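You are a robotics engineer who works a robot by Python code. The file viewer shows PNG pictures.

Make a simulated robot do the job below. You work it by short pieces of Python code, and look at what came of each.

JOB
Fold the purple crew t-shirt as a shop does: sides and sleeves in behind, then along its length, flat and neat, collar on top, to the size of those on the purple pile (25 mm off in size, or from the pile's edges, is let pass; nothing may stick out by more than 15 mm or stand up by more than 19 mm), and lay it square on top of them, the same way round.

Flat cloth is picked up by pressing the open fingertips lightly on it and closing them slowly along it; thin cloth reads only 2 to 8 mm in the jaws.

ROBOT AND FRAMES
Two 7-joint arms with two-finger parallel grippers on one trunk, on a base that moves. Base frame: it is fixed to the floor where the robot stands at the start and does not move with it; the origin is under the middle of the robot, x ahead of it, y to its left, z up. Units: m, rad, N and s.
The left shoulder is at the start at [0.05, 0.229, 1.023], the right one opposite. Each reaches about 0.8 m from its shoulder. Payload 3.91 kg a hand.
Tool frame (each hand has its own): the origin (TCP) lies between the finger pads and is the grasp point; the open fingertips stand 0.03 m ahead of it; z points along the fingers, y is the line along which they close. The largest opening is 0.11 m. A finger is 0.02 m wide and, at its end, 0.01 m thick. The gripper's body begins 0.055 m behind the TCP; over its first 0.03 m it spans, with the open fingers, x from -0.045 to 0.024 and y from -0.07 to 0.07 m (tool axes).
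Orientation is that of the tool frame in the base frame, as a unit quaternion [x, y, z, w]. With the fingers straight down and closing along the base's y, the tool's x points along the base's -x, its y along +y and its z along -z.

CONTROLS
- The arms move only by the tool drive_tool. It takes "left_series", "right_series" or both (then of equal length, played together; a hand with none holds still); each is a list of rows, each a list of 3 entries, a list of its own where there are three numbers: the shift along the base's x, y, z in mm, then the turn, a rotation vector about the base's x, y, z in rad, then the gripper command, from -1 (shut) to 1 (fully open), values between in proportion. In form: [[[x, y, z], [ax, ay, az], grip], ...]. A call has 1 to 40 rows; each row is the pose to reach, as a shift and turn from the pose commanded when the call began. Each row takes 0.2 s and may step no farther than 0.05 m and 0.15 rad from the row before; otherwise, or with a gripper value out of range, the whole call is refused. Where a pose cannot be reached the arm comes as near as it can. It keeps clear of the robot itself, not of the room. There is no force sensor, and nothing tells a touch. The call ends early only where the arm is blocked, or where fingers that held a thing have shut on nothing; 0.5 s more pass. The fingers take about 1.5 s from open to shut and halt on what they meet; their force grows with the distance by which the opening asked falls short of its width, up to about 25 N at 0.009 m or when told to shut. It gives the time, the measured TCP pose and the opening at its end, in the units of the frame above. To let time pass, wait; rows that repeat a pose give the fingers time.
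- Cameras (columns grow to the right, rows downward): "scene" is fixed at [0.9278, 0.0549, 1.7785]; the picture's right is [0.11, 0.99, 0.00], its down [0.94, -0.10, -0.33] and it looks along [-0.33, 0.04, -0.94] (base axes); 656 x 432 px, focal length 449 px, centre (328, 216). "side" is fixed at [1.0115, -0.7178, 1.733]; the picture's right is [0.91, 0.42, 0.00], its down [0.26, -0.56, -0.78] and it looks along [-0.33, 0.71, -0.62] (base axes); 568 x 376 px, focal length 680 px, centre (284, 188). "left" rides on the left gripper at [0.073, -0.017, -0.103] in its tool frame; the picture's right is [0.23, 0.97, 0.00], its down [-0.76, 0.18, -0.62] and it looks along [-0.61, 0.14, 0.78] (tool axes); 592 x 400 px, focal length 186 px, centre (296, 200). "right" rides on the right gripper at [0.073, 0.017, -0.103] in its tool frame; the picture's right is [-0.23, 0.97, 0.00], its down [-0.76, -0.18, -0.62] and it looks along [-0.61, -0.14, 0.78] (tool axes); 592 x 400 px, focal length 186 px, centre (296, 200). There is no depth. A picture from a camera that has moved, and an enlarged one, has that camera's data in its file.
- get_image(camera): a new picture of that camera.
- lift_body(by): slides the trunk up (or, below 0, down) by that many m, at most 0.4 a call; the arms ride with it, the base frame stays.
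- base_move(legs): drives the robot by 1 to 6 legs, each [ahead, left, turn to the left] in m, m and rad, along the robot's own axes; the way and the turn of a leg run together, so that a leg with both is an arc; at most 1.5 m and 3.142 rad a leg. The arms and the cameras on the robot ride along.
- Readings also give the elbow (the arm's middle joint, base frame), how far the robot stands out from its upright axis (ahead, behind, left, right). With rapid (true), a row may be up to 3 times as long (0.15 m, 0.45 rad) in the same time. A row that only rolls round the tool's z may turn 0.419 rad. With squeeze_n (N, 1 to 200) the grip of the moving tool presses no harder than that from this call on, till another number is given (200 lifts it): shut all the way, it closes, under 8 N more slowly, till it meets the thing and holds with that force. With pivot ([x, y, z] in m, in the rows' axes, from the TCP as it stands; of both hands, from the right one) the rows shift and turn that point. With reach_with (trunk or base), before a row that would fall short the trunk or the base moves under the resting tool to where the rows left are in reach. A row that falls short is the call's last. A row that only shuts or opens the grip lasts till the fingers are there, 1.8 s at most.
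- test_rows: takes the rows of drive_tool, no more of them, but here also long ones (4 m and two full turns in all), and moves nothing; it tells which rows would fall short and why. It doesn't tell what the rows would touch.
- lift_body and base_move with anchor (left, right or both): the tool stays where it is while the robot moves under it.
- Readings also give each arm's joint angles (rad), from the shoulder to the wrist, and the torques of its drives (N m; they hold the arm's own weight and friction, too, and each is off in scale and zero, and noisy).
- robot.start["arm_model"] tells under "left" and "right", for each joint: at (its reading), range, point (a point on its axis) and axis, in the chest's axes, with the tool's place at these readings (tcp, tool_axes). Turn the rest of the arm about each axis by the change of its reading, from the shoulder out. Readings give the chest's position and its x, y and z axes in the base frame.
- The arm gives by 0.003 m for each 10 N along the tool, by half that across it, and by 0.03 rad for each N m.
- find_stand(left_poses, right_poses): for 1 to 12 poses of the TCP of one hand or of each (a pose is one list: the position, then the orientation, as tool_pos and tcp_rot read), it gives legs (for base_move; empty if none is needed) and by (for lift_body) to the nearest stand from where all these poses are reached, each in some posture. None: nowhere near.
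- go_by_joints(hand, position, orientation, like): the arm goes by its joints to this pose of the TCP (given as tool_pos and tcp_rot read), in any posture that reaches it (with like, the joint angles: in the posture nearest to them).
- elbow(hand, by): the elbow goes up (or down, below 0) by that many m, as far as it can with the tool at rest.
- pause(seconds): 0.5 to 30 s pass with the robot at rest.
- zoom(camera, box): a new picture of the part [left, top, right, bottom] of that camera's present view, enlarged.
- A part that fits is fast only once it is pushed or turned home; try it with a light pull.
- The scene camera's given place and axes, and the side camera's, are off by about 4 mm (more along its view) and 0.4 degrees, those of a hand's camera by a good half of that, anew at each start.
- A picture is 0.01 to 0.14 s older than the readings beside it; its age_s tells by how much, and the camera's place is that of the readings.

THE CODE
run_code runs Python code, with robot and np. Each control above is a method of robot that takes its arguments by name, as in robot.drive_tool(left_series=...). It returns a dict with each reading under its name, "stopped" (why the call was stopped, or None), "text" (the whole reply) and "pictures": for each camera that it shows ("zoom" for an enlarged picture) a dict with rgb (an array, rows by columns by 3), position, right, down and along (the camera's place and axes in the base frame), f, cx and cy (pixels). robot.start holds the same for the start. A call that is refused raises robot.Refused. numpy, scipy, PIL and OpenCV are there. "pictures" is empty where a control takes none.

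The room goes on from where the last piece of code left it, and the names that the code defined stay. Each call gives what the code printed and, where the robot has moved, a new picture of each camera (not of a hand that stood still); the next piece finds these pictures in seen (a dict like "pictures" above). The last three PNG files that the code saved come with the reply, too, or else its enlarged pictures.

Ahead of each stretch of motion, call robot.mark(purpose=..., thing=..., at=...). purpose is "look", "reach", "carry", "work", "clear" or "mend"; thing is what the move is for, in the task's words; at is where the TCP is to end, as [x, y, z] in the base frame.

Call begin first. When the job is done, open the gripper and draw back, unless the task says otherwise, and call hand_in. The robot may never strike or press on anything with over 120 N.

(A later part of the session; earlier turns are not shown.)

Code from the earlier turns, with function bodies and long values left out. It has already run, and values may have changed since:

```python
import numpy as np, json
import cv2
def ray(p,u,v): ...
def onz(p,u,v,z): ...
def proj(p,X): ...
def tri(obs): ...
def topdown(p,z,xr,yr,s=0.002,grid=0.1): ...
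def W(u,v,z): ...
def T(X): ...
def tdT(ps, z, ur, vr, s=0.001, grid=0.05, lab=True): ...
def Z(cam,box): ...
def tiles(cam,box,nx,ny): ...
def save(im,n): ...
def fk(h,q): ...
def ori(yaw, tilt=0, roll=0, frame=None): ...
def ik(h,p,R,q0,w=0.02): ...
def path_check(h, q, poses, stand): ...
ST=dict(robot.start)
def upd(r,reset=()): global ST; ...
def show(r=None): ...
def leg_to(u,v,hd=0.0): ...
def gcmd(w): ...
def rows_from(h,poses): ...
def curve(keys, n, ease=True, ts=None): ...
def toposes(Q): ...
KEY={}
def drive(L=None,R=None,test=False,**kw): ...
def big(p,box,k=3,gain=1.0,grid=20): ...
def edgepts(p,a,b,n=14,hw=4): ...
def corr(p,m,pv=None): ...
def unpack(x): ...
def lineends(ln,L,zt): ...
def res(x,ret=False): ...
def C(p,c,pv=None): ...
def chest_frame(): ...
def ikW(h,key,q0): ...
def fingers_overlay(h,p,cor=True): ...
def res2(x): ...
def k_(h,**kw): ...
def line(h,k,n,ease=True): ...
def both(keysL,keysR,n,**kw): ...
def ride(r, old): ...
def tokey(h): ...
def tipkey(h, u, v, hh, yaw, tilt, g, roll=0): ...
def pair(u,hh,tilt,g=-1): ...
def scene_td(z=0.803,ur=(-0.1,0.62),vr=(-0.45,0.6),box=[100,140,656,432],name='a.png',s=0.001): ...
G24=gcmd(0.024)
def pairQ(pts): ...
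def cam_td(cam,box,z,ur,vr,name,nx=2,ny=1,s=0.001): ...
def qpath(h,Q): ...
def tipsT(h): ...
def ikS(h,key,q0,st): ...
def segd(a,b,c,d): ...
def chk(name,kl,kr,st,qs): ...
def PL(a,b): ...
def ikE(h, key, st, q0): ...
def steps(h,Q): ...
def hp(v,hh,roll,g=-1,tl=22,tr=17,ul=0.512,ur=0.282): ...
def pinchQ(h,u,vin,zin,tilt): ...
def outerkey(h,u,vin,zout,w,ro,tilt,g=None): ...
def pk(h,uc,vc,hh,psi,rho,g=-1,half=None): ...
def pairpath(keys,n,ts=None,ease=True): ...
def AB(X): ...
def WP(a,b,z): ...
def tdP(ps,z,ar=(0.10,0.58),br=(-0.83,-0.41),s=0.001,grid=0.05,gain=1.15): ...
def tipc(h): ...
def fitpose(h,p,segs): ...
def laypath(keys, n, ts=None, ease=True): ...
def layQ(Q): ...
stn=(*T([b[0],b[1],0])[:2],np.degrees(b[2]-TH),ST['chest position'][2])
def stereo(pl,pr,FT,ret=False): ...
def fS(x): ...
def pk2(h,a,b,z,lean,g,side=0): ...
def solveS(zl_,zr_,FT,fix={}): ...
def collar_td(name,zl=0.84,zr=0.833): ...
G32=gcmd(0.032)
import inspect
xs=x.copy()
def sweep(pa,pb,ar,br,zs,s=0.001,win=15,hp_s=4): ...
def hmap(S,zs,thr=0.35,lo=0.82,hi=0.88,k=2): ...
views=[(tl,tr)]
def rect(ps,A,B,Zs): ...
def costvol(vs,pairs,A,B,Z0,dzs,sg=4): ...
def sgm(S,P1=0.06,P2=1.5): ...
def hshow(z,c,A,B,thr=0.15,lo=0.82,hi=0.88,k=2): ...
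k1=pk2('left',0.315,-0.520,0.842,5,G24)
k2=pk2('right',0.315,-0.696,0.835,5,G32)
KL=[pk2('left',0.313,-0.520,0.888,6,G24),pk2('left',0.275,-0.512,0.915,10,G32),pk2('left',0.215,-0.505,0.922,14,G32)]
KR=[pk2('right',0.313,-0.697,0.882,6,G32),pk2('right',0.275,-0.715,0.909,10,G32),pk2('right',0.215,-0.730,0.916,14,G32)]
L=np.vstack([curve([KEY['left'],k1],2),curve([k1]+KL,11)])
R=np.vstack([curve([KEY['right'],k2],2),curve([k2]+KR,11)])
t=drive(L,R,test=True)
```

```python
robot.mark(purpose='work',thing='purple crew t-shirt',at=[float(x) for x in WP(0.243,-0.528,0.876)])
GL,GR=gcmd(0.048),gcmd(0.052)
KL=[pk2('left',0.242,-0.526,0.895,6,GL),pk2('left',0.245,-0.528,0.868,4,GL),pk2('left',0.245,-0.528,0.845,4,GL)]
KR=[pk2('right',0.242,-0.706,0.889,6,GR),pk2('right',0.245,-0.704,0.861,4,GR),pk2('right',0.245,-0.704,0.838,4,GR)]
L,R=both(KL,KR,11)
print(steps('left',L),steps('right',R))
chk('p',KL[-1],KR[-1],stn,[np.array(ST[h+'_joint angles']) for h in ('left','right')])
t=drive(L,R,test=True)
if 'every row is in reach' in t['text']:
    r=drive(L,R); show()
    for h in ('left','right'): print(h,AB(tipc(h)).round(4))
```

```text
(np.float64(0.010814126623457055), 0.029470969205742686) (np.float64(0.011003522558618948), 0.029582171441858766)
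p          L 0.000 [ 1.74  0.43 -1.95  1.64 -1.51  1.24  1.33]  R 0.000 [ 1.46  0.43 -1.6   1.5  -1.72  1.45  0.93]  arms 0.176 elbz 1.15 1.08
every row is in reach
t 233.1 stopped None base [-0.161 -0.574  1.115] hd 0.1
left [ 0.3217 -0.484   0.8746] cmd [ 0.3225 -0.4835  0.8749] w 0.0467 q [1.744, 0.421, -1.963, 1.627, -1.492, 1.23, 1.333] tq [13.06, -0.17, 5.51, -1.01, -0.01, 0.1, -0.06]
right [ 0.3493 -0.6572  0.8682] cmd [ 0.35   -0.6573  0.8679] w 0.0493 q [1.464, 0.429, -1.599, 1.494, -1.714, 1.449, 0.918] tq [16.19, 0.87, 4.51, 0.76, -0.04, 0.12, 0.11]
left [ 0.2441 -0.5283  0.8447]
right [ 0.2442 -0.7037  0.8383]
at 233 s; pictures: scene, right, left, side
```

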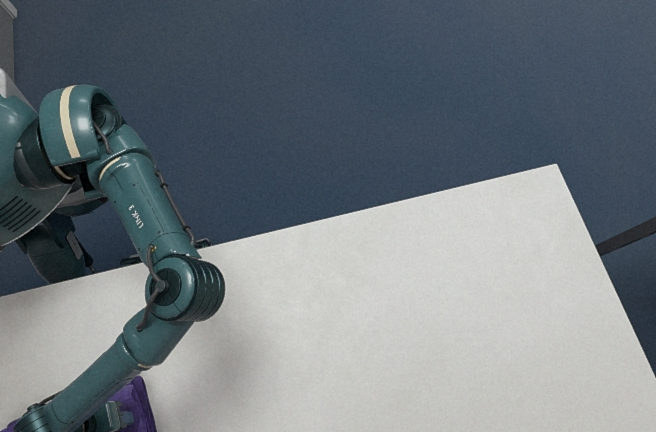

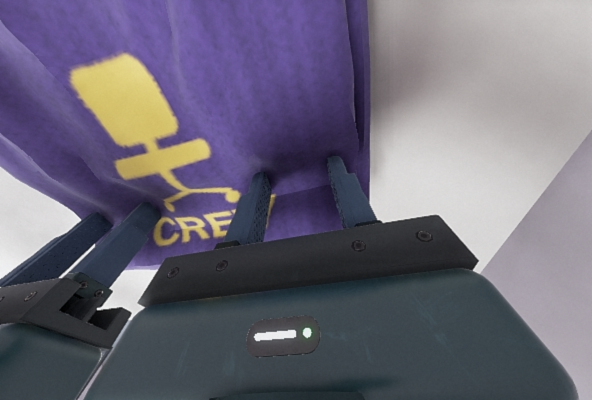

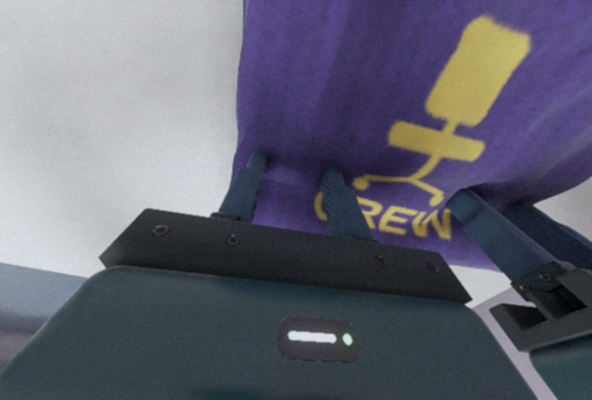

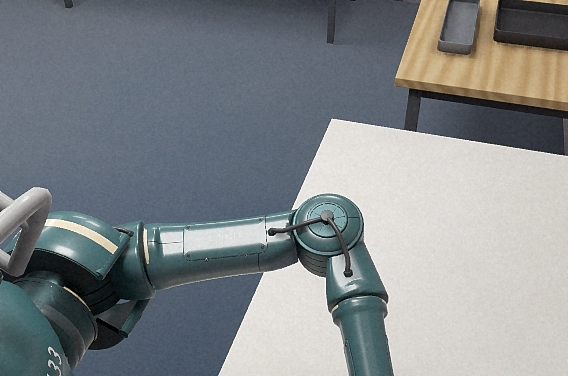

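```python
robot.mark(purpose='work',thing='purple crew t-shirt',at=[float(x) for x in WP(0.197,-0.528,0.93)])
k1=pk2('left',0.245,-0.528,0.842,4,GL); k2=pk2('right',0.245,-0.704,0.835,4,GR)
KL=[pk2('left',0.244,-0.528,0.885,5,GL),pk2('left',0.222,-0.528,0.905,6,GL),pk2('left',0.199,-0.528,0.900,6,GL)]
KR=[pk2('right',0.244,-0.704,0.879,5,GR),pk2('right',0.222,-0.704,0.899,6,GR),pk2('right',0.199,-0.704,0.894,6,GR)]
L=np.vstack([curve([KEY['left'],k1],1),curve([k1]+KL,9)]); R=np.vstack([curve([KEY['right'],k2],1),curve([k2]+KR,9)])
print(steps('left',L),steps('right',R))
t=drive(L,R,test=True)
def hm(name,ar=(0.40,0.14),boxL=[220,0,592,270],boxR=[0,0,370,280]):
    tl=[C(p,'left',xs[:6]) for p in tiles('left',boxL,3,4)]; tr=[C(p,'right',xs[6:]) for p in tiles('right',boxR,3,4)]
    views.append((tl,tr))
    A,B=np.meshgrid(np.arange(ar[0],ar[1],-0.001),np.arange(-0.46,-0.78,-0.001),indexing='ij')
    dz=np.arange(0.825,0.892,0.001)
    S=costvol([tl,tr],[(0,1)],A,B,np.zeros_like(A),dz)
    i=sgm(S); z=dz[i]; c=cv2.GaussianBlur(np.take_along_axis(S,i[None],0)[0],(0,0),3)
    save(hshow(z,c,A,B),name); return z,c,A,B
if 'every row is in reach' in t['text']:
    r=drive(L,R); show()
    for h in ('left','right'): print(h,AB(tipc(h)).round(4))
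    H3=hm('a.png'); tl,tr=views[-1]
    a=tdP(tl,0.862,ar=(0.12,0.40),br=(-0.80,-0.43),s=0.0007); b=tdP(tr,0.862,ar=(0.12,0.40),br=(-0.80,-0.43),s=0.0007)
    save(np.hstack([a,b]),'b.png')
```

```text
(np.float64(0.014418322284714118), 0.008548934971798084) (np.float64(0.014606318827506251), 0.00844801427581341)
every row is in reach
t 235.6 stopped None base [-0.161 -0.574  1.115] hd 0.1
left [ 0.2756 -0.4911  0.9299] cmd [ 0.2761 -0.4909  0.9298] w 0.0467 q [1.868, 0.48, -1.908, 1.857, -1.475, 1.302, 1.494] tq [12.7, 0.55, 6.01, -1.09, -0.13, -0.09, 0.0]
right [ 0.3034 -0.6654  0.9236] cmd [ 0.3036 -0.6647  0.9238] w 0.0525 q [1.546, 0.541, -1.548, 1.77, -1.684, 1.536, 1.073] tq [14.8, 0.09, 4.62, 0.3, -0.04, 0.02, 0.04]
left [ 0.1985 -0.5282  0.9001]
right [ 0.1988 -0.7048  0.8938]
at 236 s; pictures: scene, right, left, side, a.png, b.png
```

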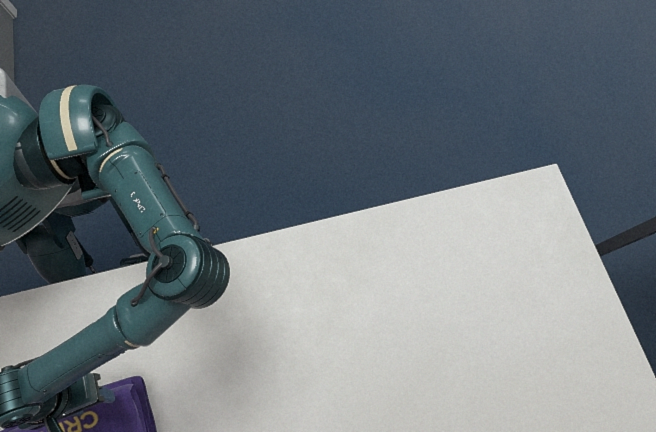

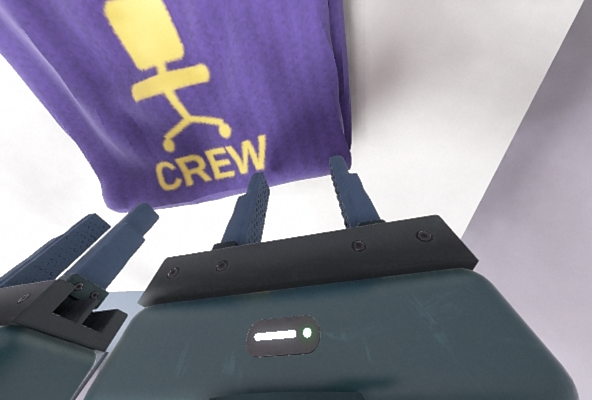

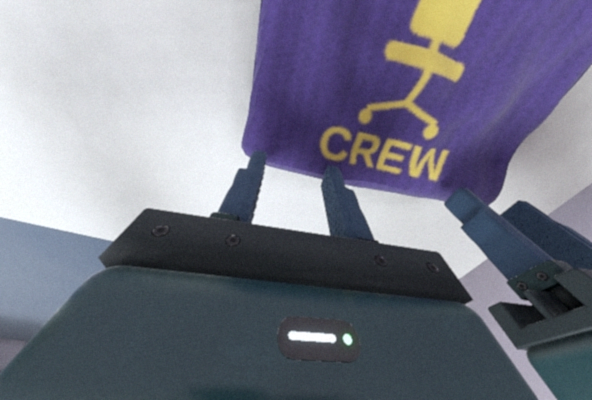

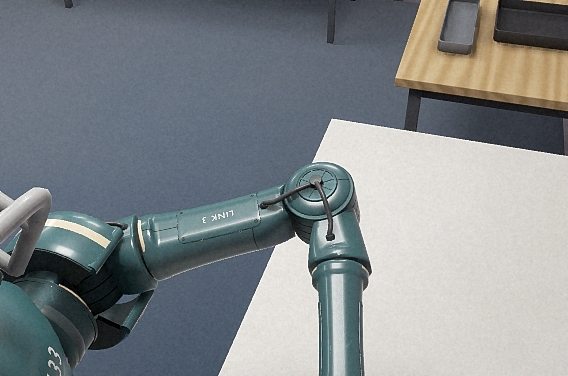

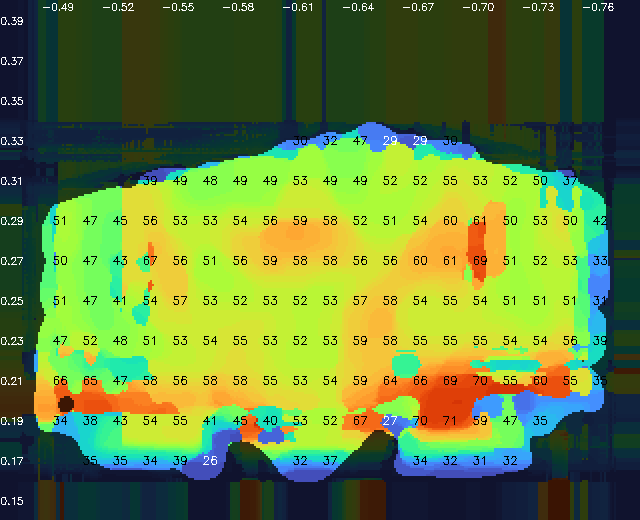

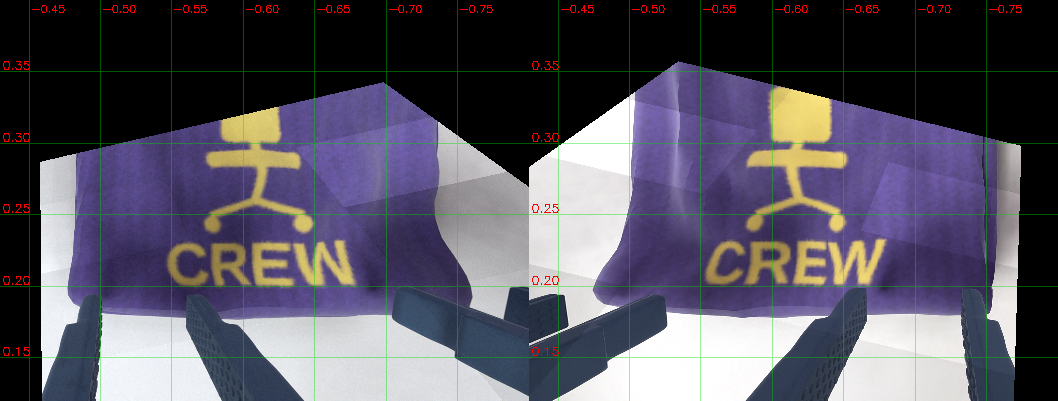

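```python
robot.mark(purpose='work',thing='purple crew t-shirt',at=[float(x) for x in WP(0.192,-0.528,0.876)])
KL=[pk2('left',0.199,-0.528,0.875,5,GL),pk2('left',0.194,-0.528,0.846,5,GL)]
KR=[pk2('right',0.199,-0.704,0.869,5,GR),pk2('right',0.194,-0.704,0.839,5,GR)]
L,R=both(KL,KR,8)
print(steps('left',L),steps('right',R))
t=drive(L,R,test=True)
if 'every row is in reach' in t['text']:
    r=drive(L,R); show()
    for h in ('left','right'): print(h,AB(tipc(h)).round(4))
    save(Z('scene',[0,345,170,432])['rgb'],'a.png')
```

```text
(np.float64(0.00802363483172437), 0.006063705780063299) (np.float64(0.00817427896824609), 0.006145698064661185)
every row is in reach
t 237.7 stopped None base [-0.161 -0.574  1.115] hd 0.1
left [ 0.2706 -0.4919  0.8756] cmd [ 0.2716 -0.4916  0.8759] w 0.0464 q [1.782, 0.45, -1.981, 1.847, -1.56, 1.216, 1.531] tq [12.52, -0.05, 5.52, -0.92, -0.03, -0.01, -0.06]
right [ 0.2988 -0.6655  0.8689] cmd [ 0.2992 -0.6654  0.8689] w 0.0516 q [1.473, 0.534, -1.627, 1.756, -1.752, 1.445, 1.079] tq [14.41, 0.43, 4.38, 0.92, -0.02, -0.01, 0.07]
left [ 0.1929 -0.528   0.8457]
right [ 0.1936 -0.7041  0.839 ]
at 238 s; pictures: scene, right, left, side, a.png
```

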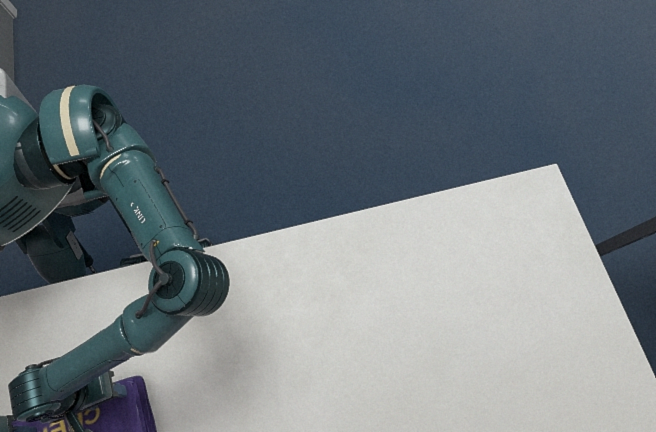

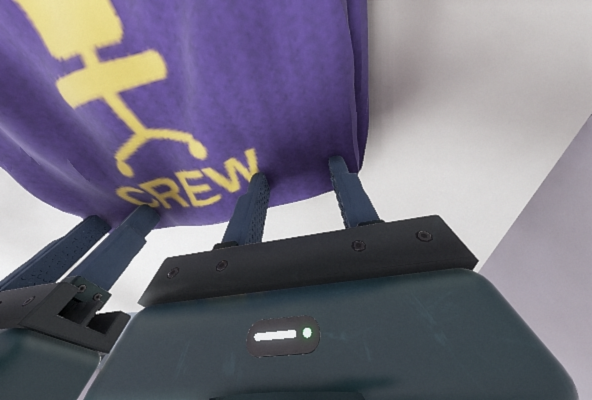

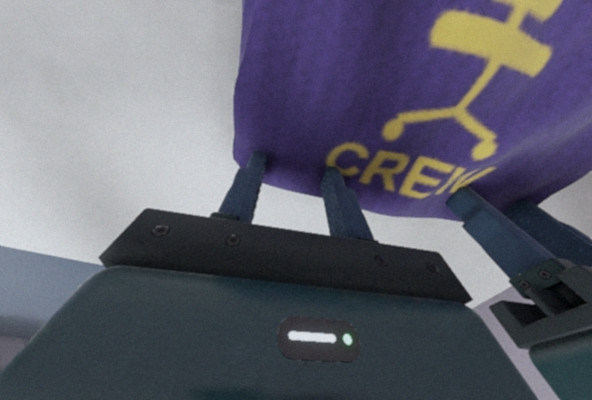

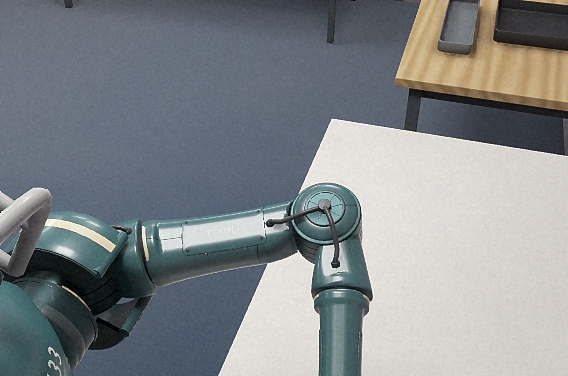

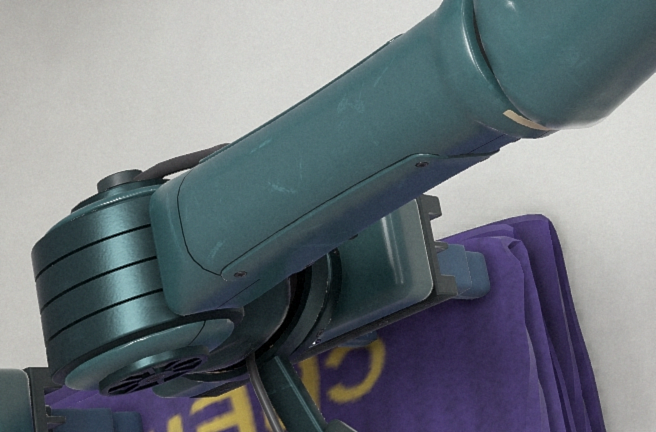

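```python
k1=pk2('left',0.1935,-0.528,0.840,5,GL); k2=pk2('right',0.1935,-0.704,0.833,5,GR)
KL=[pk2('left',0.193,-0.528,0.885,7,GL),pk2('left',0.180,-0.515,0.935,22,GL)]
KR=[pk2('right',0.193,-0.704,0.879,7,GR),pk2('right',0.180,-0.720,0.929,22,GR)]
L=np.vstack([curve([KEY['left'],k1],3),curve([k1]+KL,9)]); R=np.vstack([curve([KEY['right'],k2],3),curve([k2]+KR,9)])
print(steps('left',L),steps('right',R))
chk('p',KL[-1],KR[-1],stn,[np.array(ST[h+'_joint angles']) for h in ('left','right')])
t=drive(L,R,test=True)
if 'every row is in reach' in t['text']:
    robot.mark(purpose='work',thing='purple crew t-shirt',at=[float(x) for x in WP(0.17,-0.515,0.963)])
    r=drive(L,R); show()
    for h in ('left','right'): print(h,AB(tipc(h)).round(4))
    H4=hm('a.png',ar=(0.46,0.14),boxL=[220,0,560,240],boxR=[30,0,370,240]); tl,tr=views[-1]
    a=tdP(tl,0.853,ar=(0.12,0.50),br=(-0.80,-0.43),s=0.0007); b=tdP(tr,0.853,ar=(0.12,0.50),br=(-0.80,-0.43),s=0.0007)
    save(np.hstack([a,b]),'b.png')
```

```text
(np.float64(0.014616608176368825), 0.05549909166216836) (np.float64(0.01475556506072668), 0.055879770565324303)
p          L 0.000 [ 2.    0.52 -1.93  2.15 -1.71  1.33  1.79]  R 0.000 [ 1.6   0.71 -1.54  2.1  -1.89  1.48  1.26]  arms 0.205 elbz 1.22 1.12
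every row is in reach
t 242.8 stopped None base [-0.161 -0.574  1.115] hd 0.1
left [ 0.2468 -0.4829  0.9619] cmd [ 0.2472 -0.4823  0.9628] w 0.0467 q [2.014, 0.51, -1.943, 2.145, -1.705, 1.311, 1.796] tq [11.64, 0.61, 5.5, -1.72, -0.27, 0.11, -0.07]
right [ 0.2787 -0.6848  0.9568] cmd [ 0.2793 -0.6847  0.9568] w 0.0519 q [1.604, 0.705, -1.543, 2.1, -1.885, 1.478, 1.248] tq [13.3, 0.03, 4.22, -0.32, -0.36, 0.01, 0.04]
left [ 0.1793 -0.5156  0.934 ]
right [ 0.1793 -0.72    0.9289]
at 243 s; pictures: scene, right, left, side, a.png, b.png
```

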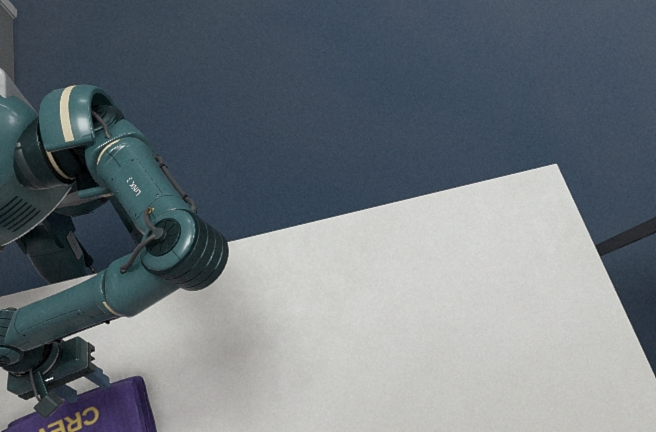

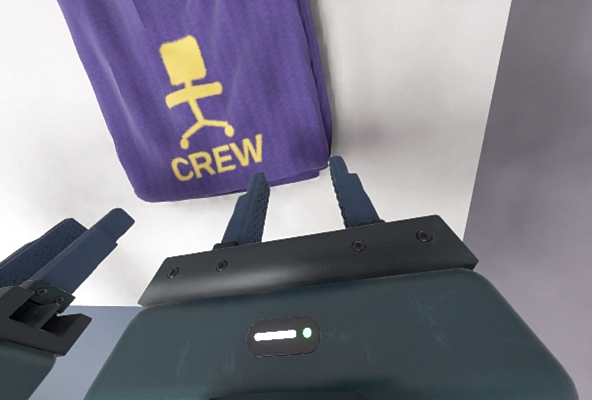

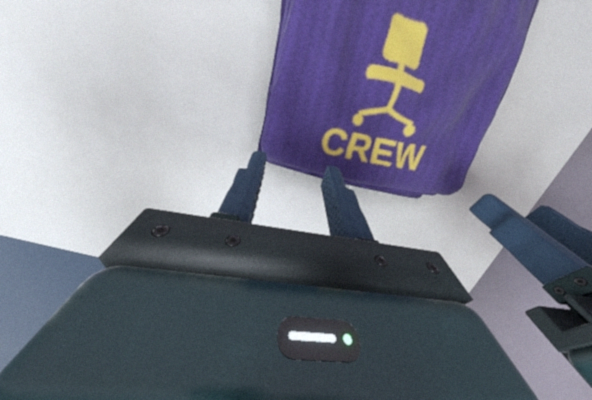

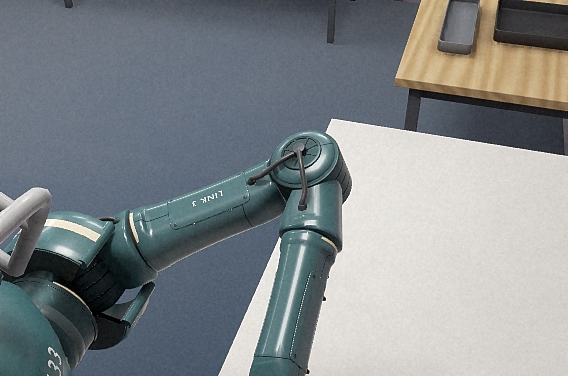

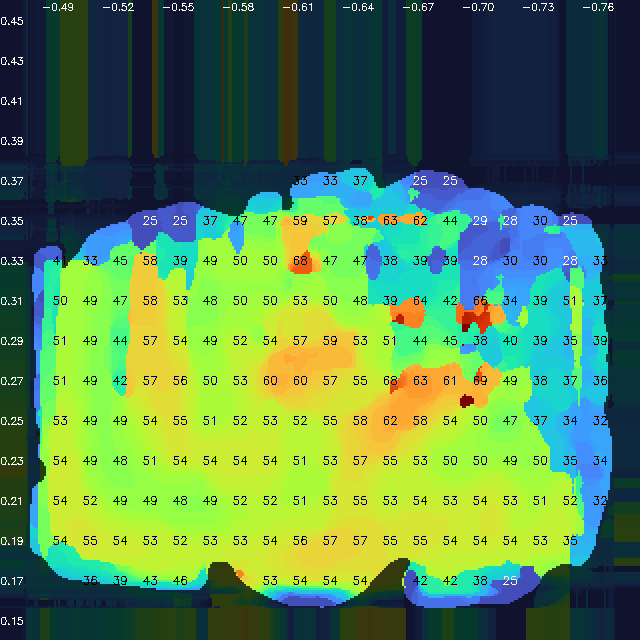

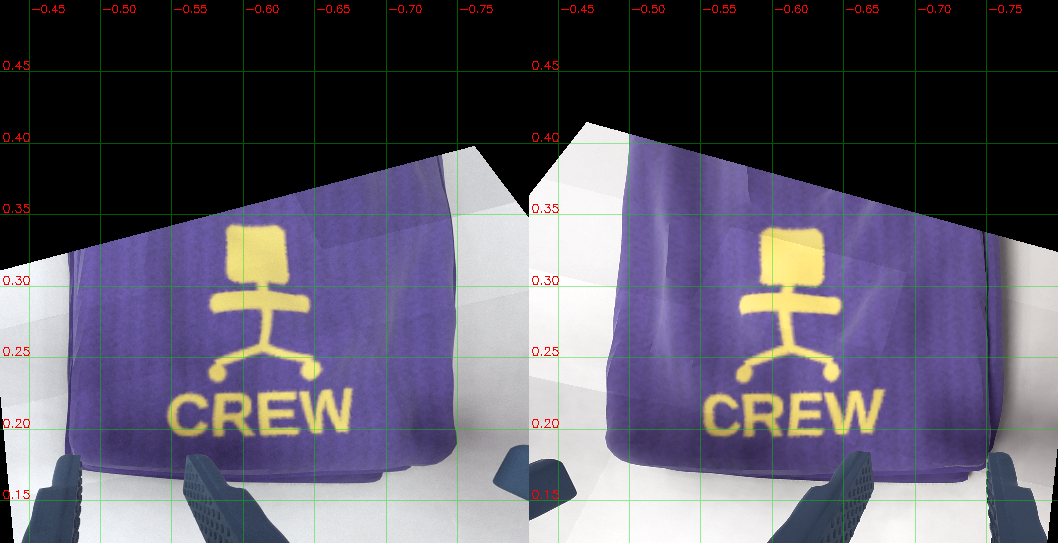

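```python
KL=[pk2('left',0.182,-0.495,0.985,32,0.4),pk2('left',0.185,-0.47,1.035,41,1)]
KR=[pk2('right',0.182,-0.738,0.979,32,0.4),pk2('right',0.185,-0.76,1.029,41,1)]
L,R=both(KL,KR,8)
print(steps('left',L),steps('right',R))
qs=[np.array(ST[h+'_joint angles']) for h in ('left','right')]
for a,b in zip(KL,KR): chk('p',a,b,stn,qs)
print([ (j['range']) for j in robot.start['arm_model']['left']['joints']] if 'joints' in robot.start['arm_model']['left'] else robot.start['arm_model']['left'])
t=drive(L,R,test=True)
```

```text
(np.float64(0.015802670287911137), 0.04932178871359996) (np.float64(0.01548402141190318), 0.04931927833079016)
p          L 0.000 [ 2.14  0.58 -1.92  2.28 -1.77  1.39  1.85]  R 0.000 [ 1.67  0.8  -1.49  2.22 -1.96  1.48  1.28]  arms 0.243 elbz 1.25 1.14
p          L 0.000 [ 2.26  0.67 -1.89  2.37 -1.81  1.45  1.85]  R 0.000 [ 1.74  0.91 -1.43  2.3  -1.99  1.47  1.25]  arms 0.290 elbz 1.27 1.15
{'at': [-0.39078, 2.30366, 0.69412, 1.67552, 2.25462, -1.64654, 0.53198], 'range': [[-1.15192, 2.96706], [-0.40143, 2.56563], [-2.56563, 2.56563], [0.03491, 2.51327], [-2.86234, 2.86234], [-2.00713, 2.00713], [-3.00197, 3.00197]], 'point': [[0.05, 0.1646, 0.0], [0.05, 0.229, 0.0], [0.0737, 0.2981, 0.0575], [0.1468, 0.4509, 0.1947], [0.2364, 0.4164, 0.2151], [0.4119, 0.3138, 0.2317], [0.4121, 0.3136, 0.1767]], 'axis': [[0.0, -1.0, 0.0], [0.9246, 0.0, -0.3809], [-0.2548, -0.7433, -0.6185], [0.3738, 0.5142, -0.7719], [-0.8603, 0.5033, -0.0813], [-0.5049, -0.8632, -0.001], [-0.0054, 0.002, 1.0]], 'slides': [False, False, False, False, False, False, False], 'tcp': [0.4129, 0.3134, 0.0417], 'tool_axes': [[-1.0, -0.0027, -0.0054], [-0.0027, 1.0, -0.002], [0.0054, -0.002, -1.0]]}
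every row is in reach
at 243 s; pictures: scene, side
```

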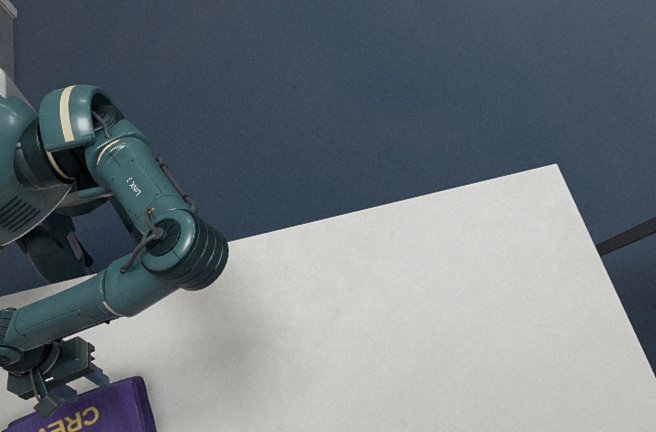

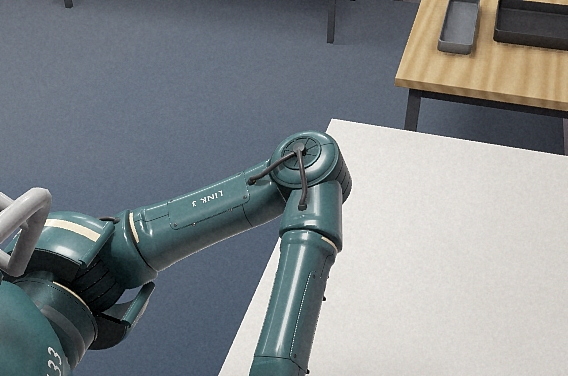

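```python
pl=robot.get_image(camera='left')['pictures']['left']; pr=robot.get_image(camera='right')['pictures']['right']
for h in ('left','right'): print(h,T(ST[h+'_elbow']).round(3))
qs=[np.array(ST[h+'_joint angles']) for h in ('left','right')]
q,e,p=ikS('right',KR[-1],qs[1],stn); print(np.round(p[3],3))
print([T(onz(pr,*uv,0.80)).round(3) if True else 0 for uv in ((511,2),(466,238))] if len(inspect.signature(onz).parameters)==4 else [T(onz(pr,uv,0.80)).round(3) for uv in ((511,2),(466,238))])
save(np.vstack([np.clip(pl['rgb']*1.2,0,255).astype(np.uint8),pr['rgb']]),'a.png')
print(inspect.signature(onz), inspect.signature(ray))
```

```text
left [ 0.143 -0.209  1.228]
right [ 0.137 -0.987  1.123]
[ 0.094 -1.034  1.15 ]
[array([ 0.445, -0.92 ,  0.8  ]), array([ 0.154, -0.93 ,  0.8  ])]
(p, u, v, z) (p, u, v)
at 243 s; pictures: a.png
```

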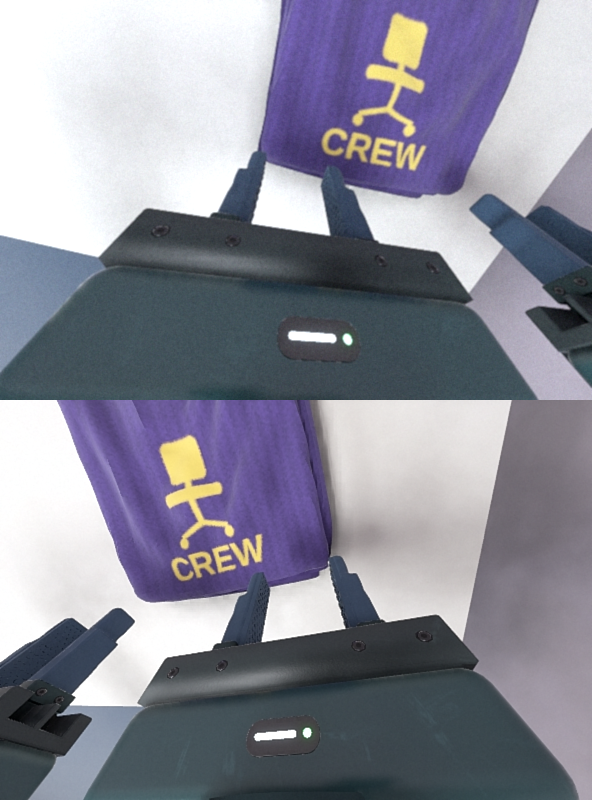

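```python
p0=dict(views[0][1][0]); print({k:np.round(v,3) for k,v in p0.items() if k in('position','along','f','cx','cy')})
p0.update(f=186.,cx=296.,cy=200.)
o=T(p0['position'])
for uv in ((535,52),(590,31),(100,22),(250,0)):
    d=ray(p0,*uv); d=d[1] if isinstance(d,tuple) else d
    dd=T(np.array(p0['position'])+d)-o; print(uv,o.round(3),dd.round(3))
for a,b,z,le in ((0.22,-0.72,1.03,38),(0.25,-0.72,1.03,36),(0.25,-0.70,1.03,36),(0.27,-0.73,1.03,35)):
    q,e,p=ikS('right',pk2('right',a,b,z,le,1),qs[1],stn); print(a,b,z,le,np.round(p[3],3),q.round(2))
```

```text
{'position': array([ 1.259, -0.515,  1.058]), 'along': array([-0.252,  0.071, -0.965]), 'f': np.float64(695.8), 'cx': np.float64(856.7), 'cy': np.float64(373.8)}
(535, 52) [ 0.574 -0.684  1.058] [ 0.247 -0.664 -0.706]
(590, 31) [ 0.574 -0.684  1.058] [ 0.259 -0.722 -0.641]
(100, 22) [ 0.574 -0.684  1.058] [ 0.434  0.64  -0.634]
(250, 0) [ 0.574 -0.684  1.058] [ 0.549  0.207 -0.81 ]
0.22 -0.72 1.03 38 [ 0.134 -0.989  1.16 ] [ 1.75  0.71 -1.45  2.11 -1.97  1.49  1.25]
0.25 -0.72 1.03 36 [ 0.144 -0.976  1.161] [ 1.74  0.66 -1.46  1.97 -1.94  1.46  1.17]
0.25 -0.7 1.03 36 [ 0.153 -0.96   1.164] [ 1.75  0.6  -1.47  1.95 -1.94  1.48  1.21]
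0.27 -0.73 1.03 35 [ 0.145 -0.973  1.16 ] [ 1.74  0.65 -1.46  1.88 -1.92  1.44  1.09]
at 243 s; pictures: none, as the robot has not moved
```

```python
robot.mark(purpose='clear',thing='purple crew t-shirt',at=[float(x) for x in WP(0.21,-0.49,1.065)])
KL=[pk2('left',0.228,-0.49,1.042,38,1)]
KR=[pk2('right',0.228,-0.730,1.036,38,1)]
L,R=both(KL,KR,8)
print(steps('left',L),steps('right',R))
t=drive(L,R,test=True)
if 'every row is in reach' in t['text']:
    r=drive(L,R); show()
    for h in ('left','right'): print(h,AB(tipc(h)).round(4),T(ST[h+'_elbow']).round(3))
    zL=Z('left',[250,0,520,200]); zR=Z('right',[80,0,350,200])
    h,w=zL['rgb'].shape[:2]; save(big(zL,(0,0,w,h),2,1.3,40),'a.png')
    h,w=zR['rgb'].shape[:2]; save(big(zR,(0,0,w,h),2,1.2,40),'b.png')
```

```text
(np.float64(0.016833100196150468), 0.04147614267877468) (np.float64(0.01648592048462461), 0.041476142678774586)
every row is in reach
t 244.8 stopped None base [-0.161 -0.574  1.114] hd 0.1
left [ 0.2826 -0.4509  1.0653] cmd [ 0.2836 -0.4512  1.0656] w 0.1096 q [2.218, 0.613, -1.89, 2.157, -1.758, 1.405, 1.696] tq [10.73, -0.38, 5.51, -2.77, -0.56, 0.09, -0.07]
right [ 0.3209 -0.6879  1.0598] cmd [ 0.3211 -0.6882  1.0596] w 0.1099 q [1.756, 0.724, -1.45, 2.07, -1.946, 1.478, 1.196] tq [13.24, -0.45, 4.43, -1.18, -0.79, -0.07, 0.13]
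left [ 0.227  -0.4896  1.0416] [ 0.103 -0.181  1.269]
right [ 0.2277 -0.7297  1.0361] [ 0.129 -0.992  1.162]
at 245 s; pictures: scene, right, left, side, a.png, b.png
```

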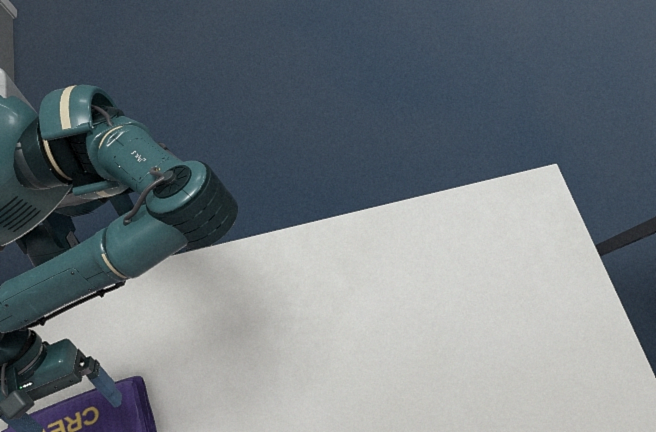

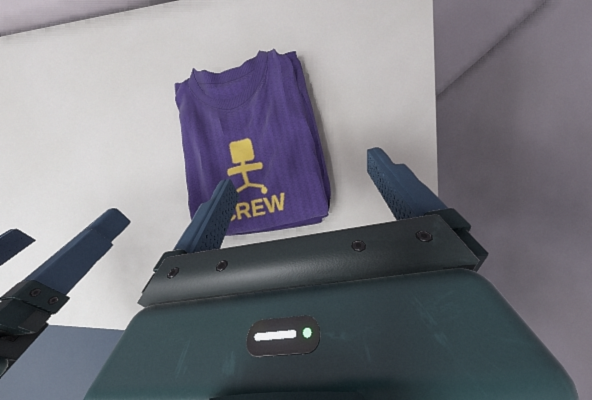

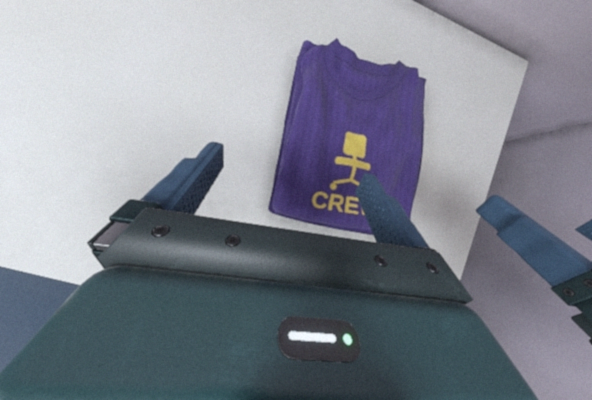

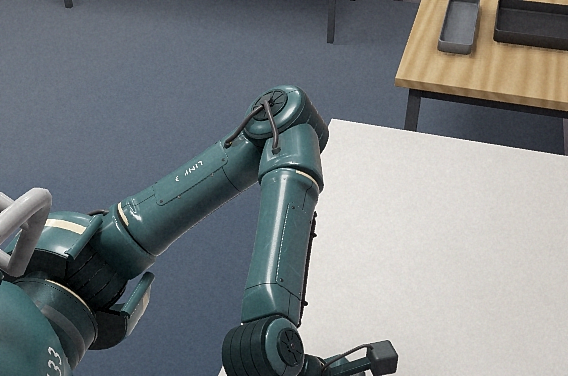

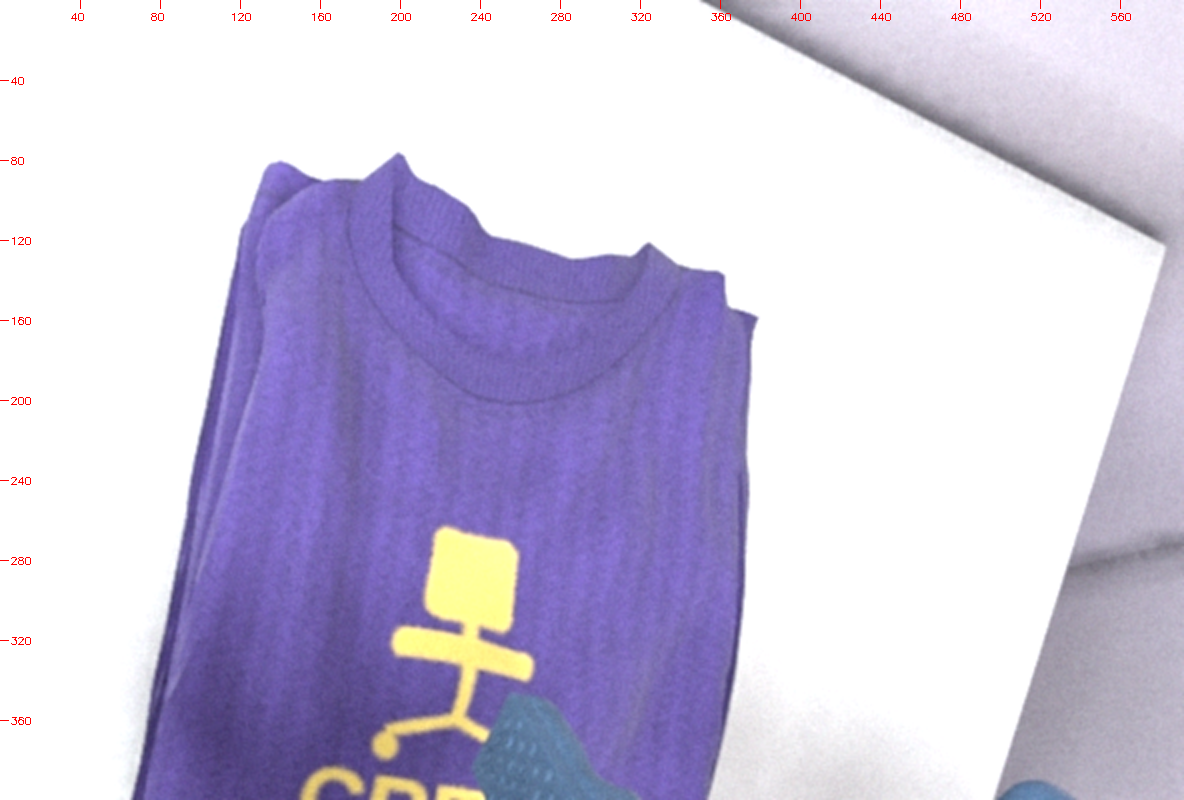

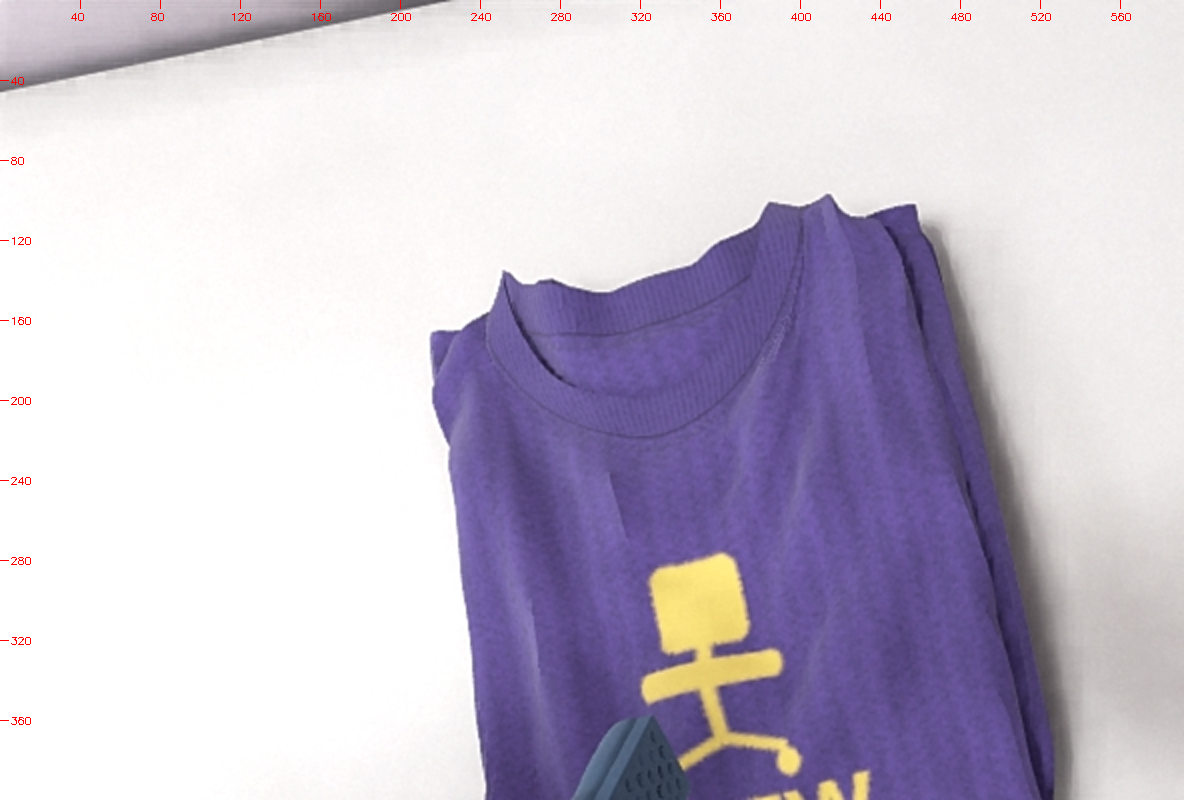

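```python
tl=[C(p,'left',xs[:6]) for p in tiles('left',[260,30,440,235],2,3)]; tr=[C(p,'right',xs[6:]) for p in tiles('right',[165,40,345,240],2,3)]
views.append((tl,tr))
A,B=np.meshgrid(np.arange(0.54,0.14,-0.001),np.arange(-0.46,-0.78,-0.001),indexing='ij')
dz=np.arange(0.822,0.885,0.001)
for p in tl+tr:
    rgb=cv2.GaussianBlur(p['rgb'].astype(np.float32),(0,0),1.2); p['g2']=np.log(rgb.sum(2)+10)
    p['m2']=(((rgb[...,2]>rgb[...,1]*1.25)&(rgb[...,0]>rgb[...,1]*1.05))|((rgb[...,0]>rgb[...,2]*1.15))).astype(np.float32)
S=costvol([tl,tr,views[-2][0],views[-2][1]],[(0,1),(2,3),(0,2),(1,3)],A,B,np.zeros_like(A),dz,sg=5)
i=sgm(S); z=dz[i]; c=cv2.GaussianBlur(np.take_along_axis(S,i[None],0)[0],(0,0),3)
save(hshow(z,c,A,B),'a.png')
m=(A>0.18)&(A<0.485)&(B<-0.495)&(B>-0.735)&(c>0.25)
print(m.mean(),np.percentile(z[m],[5,25,50,75,95,99,100]).round(3))
a=tdP(tl,0.842,ar=(0.12,0.56),br=(-0.80,-0.43),s=0.0007,grid=0.025); b=tdP(tr,0.842,ar=(0.12,0.56),br=(-0.80,-0.43),s=0.0007,grid=0.025)
save(np.hstack([a,b]),'b.png')
FT=[('hemR',(457.5,102),(378.5,158.5)),('myTipL',(252,135),(199,76)),('myTipR',(385,101),(324,121.5)),('ridgeR',(414,97),(361,136.5)),('hemL',(215,165),(134,82))]
for n,X,e in stereo(C(zL,'left',xs[:6]),C(zR,'right',xs[6:]),FT): print(n,AB(X).round(4),np.abs(e).max())
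```

```text
0.5311875 [0.833 0.848 0.851 0.854 0.858 0.862 0.878]
hemR [ 0.4964 -0.7492  0.8288] 3.5
myTipL [ 0.5123 -0.5428  0.8438] 2.6
myTipR [ 0.5149 -0.6801  0.8322] 2.8
ridgeR [ 0.4958 -0.7107  0.8496] 2.9
hemL [ 0.5072 -0.4849  0.8255] 0.5
at 245 s; pictures: a.png, b.png
```

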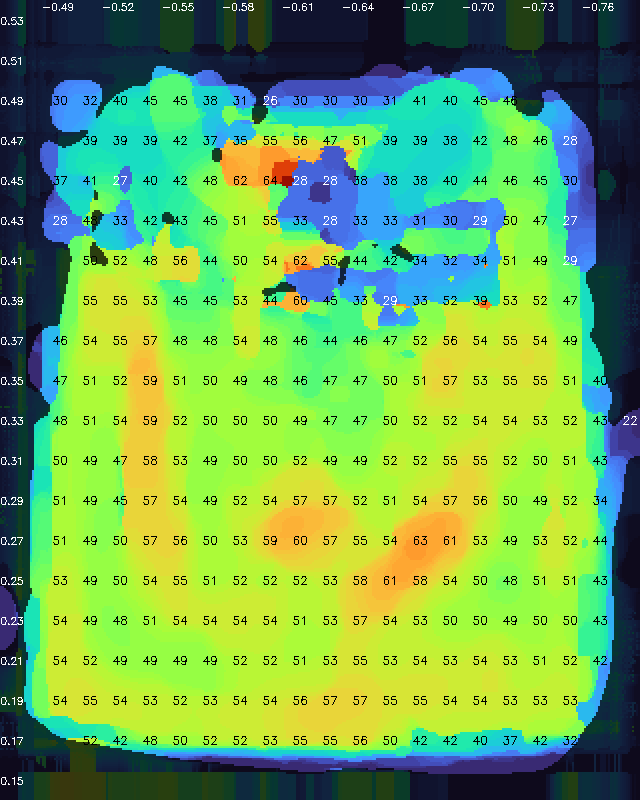

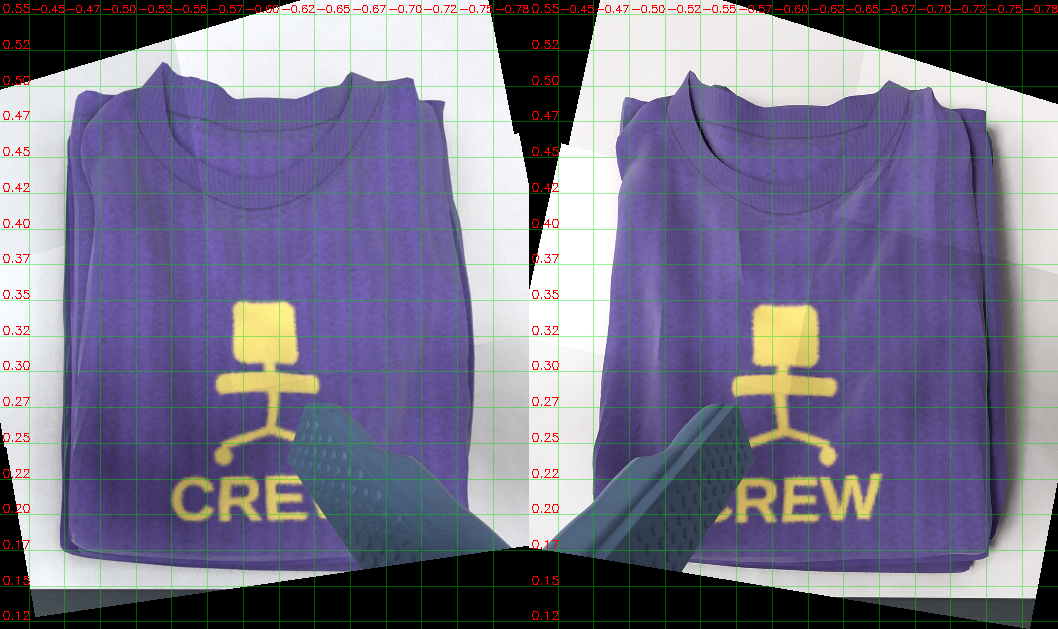

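Request:
hand_in()

```text
Handed in.
```

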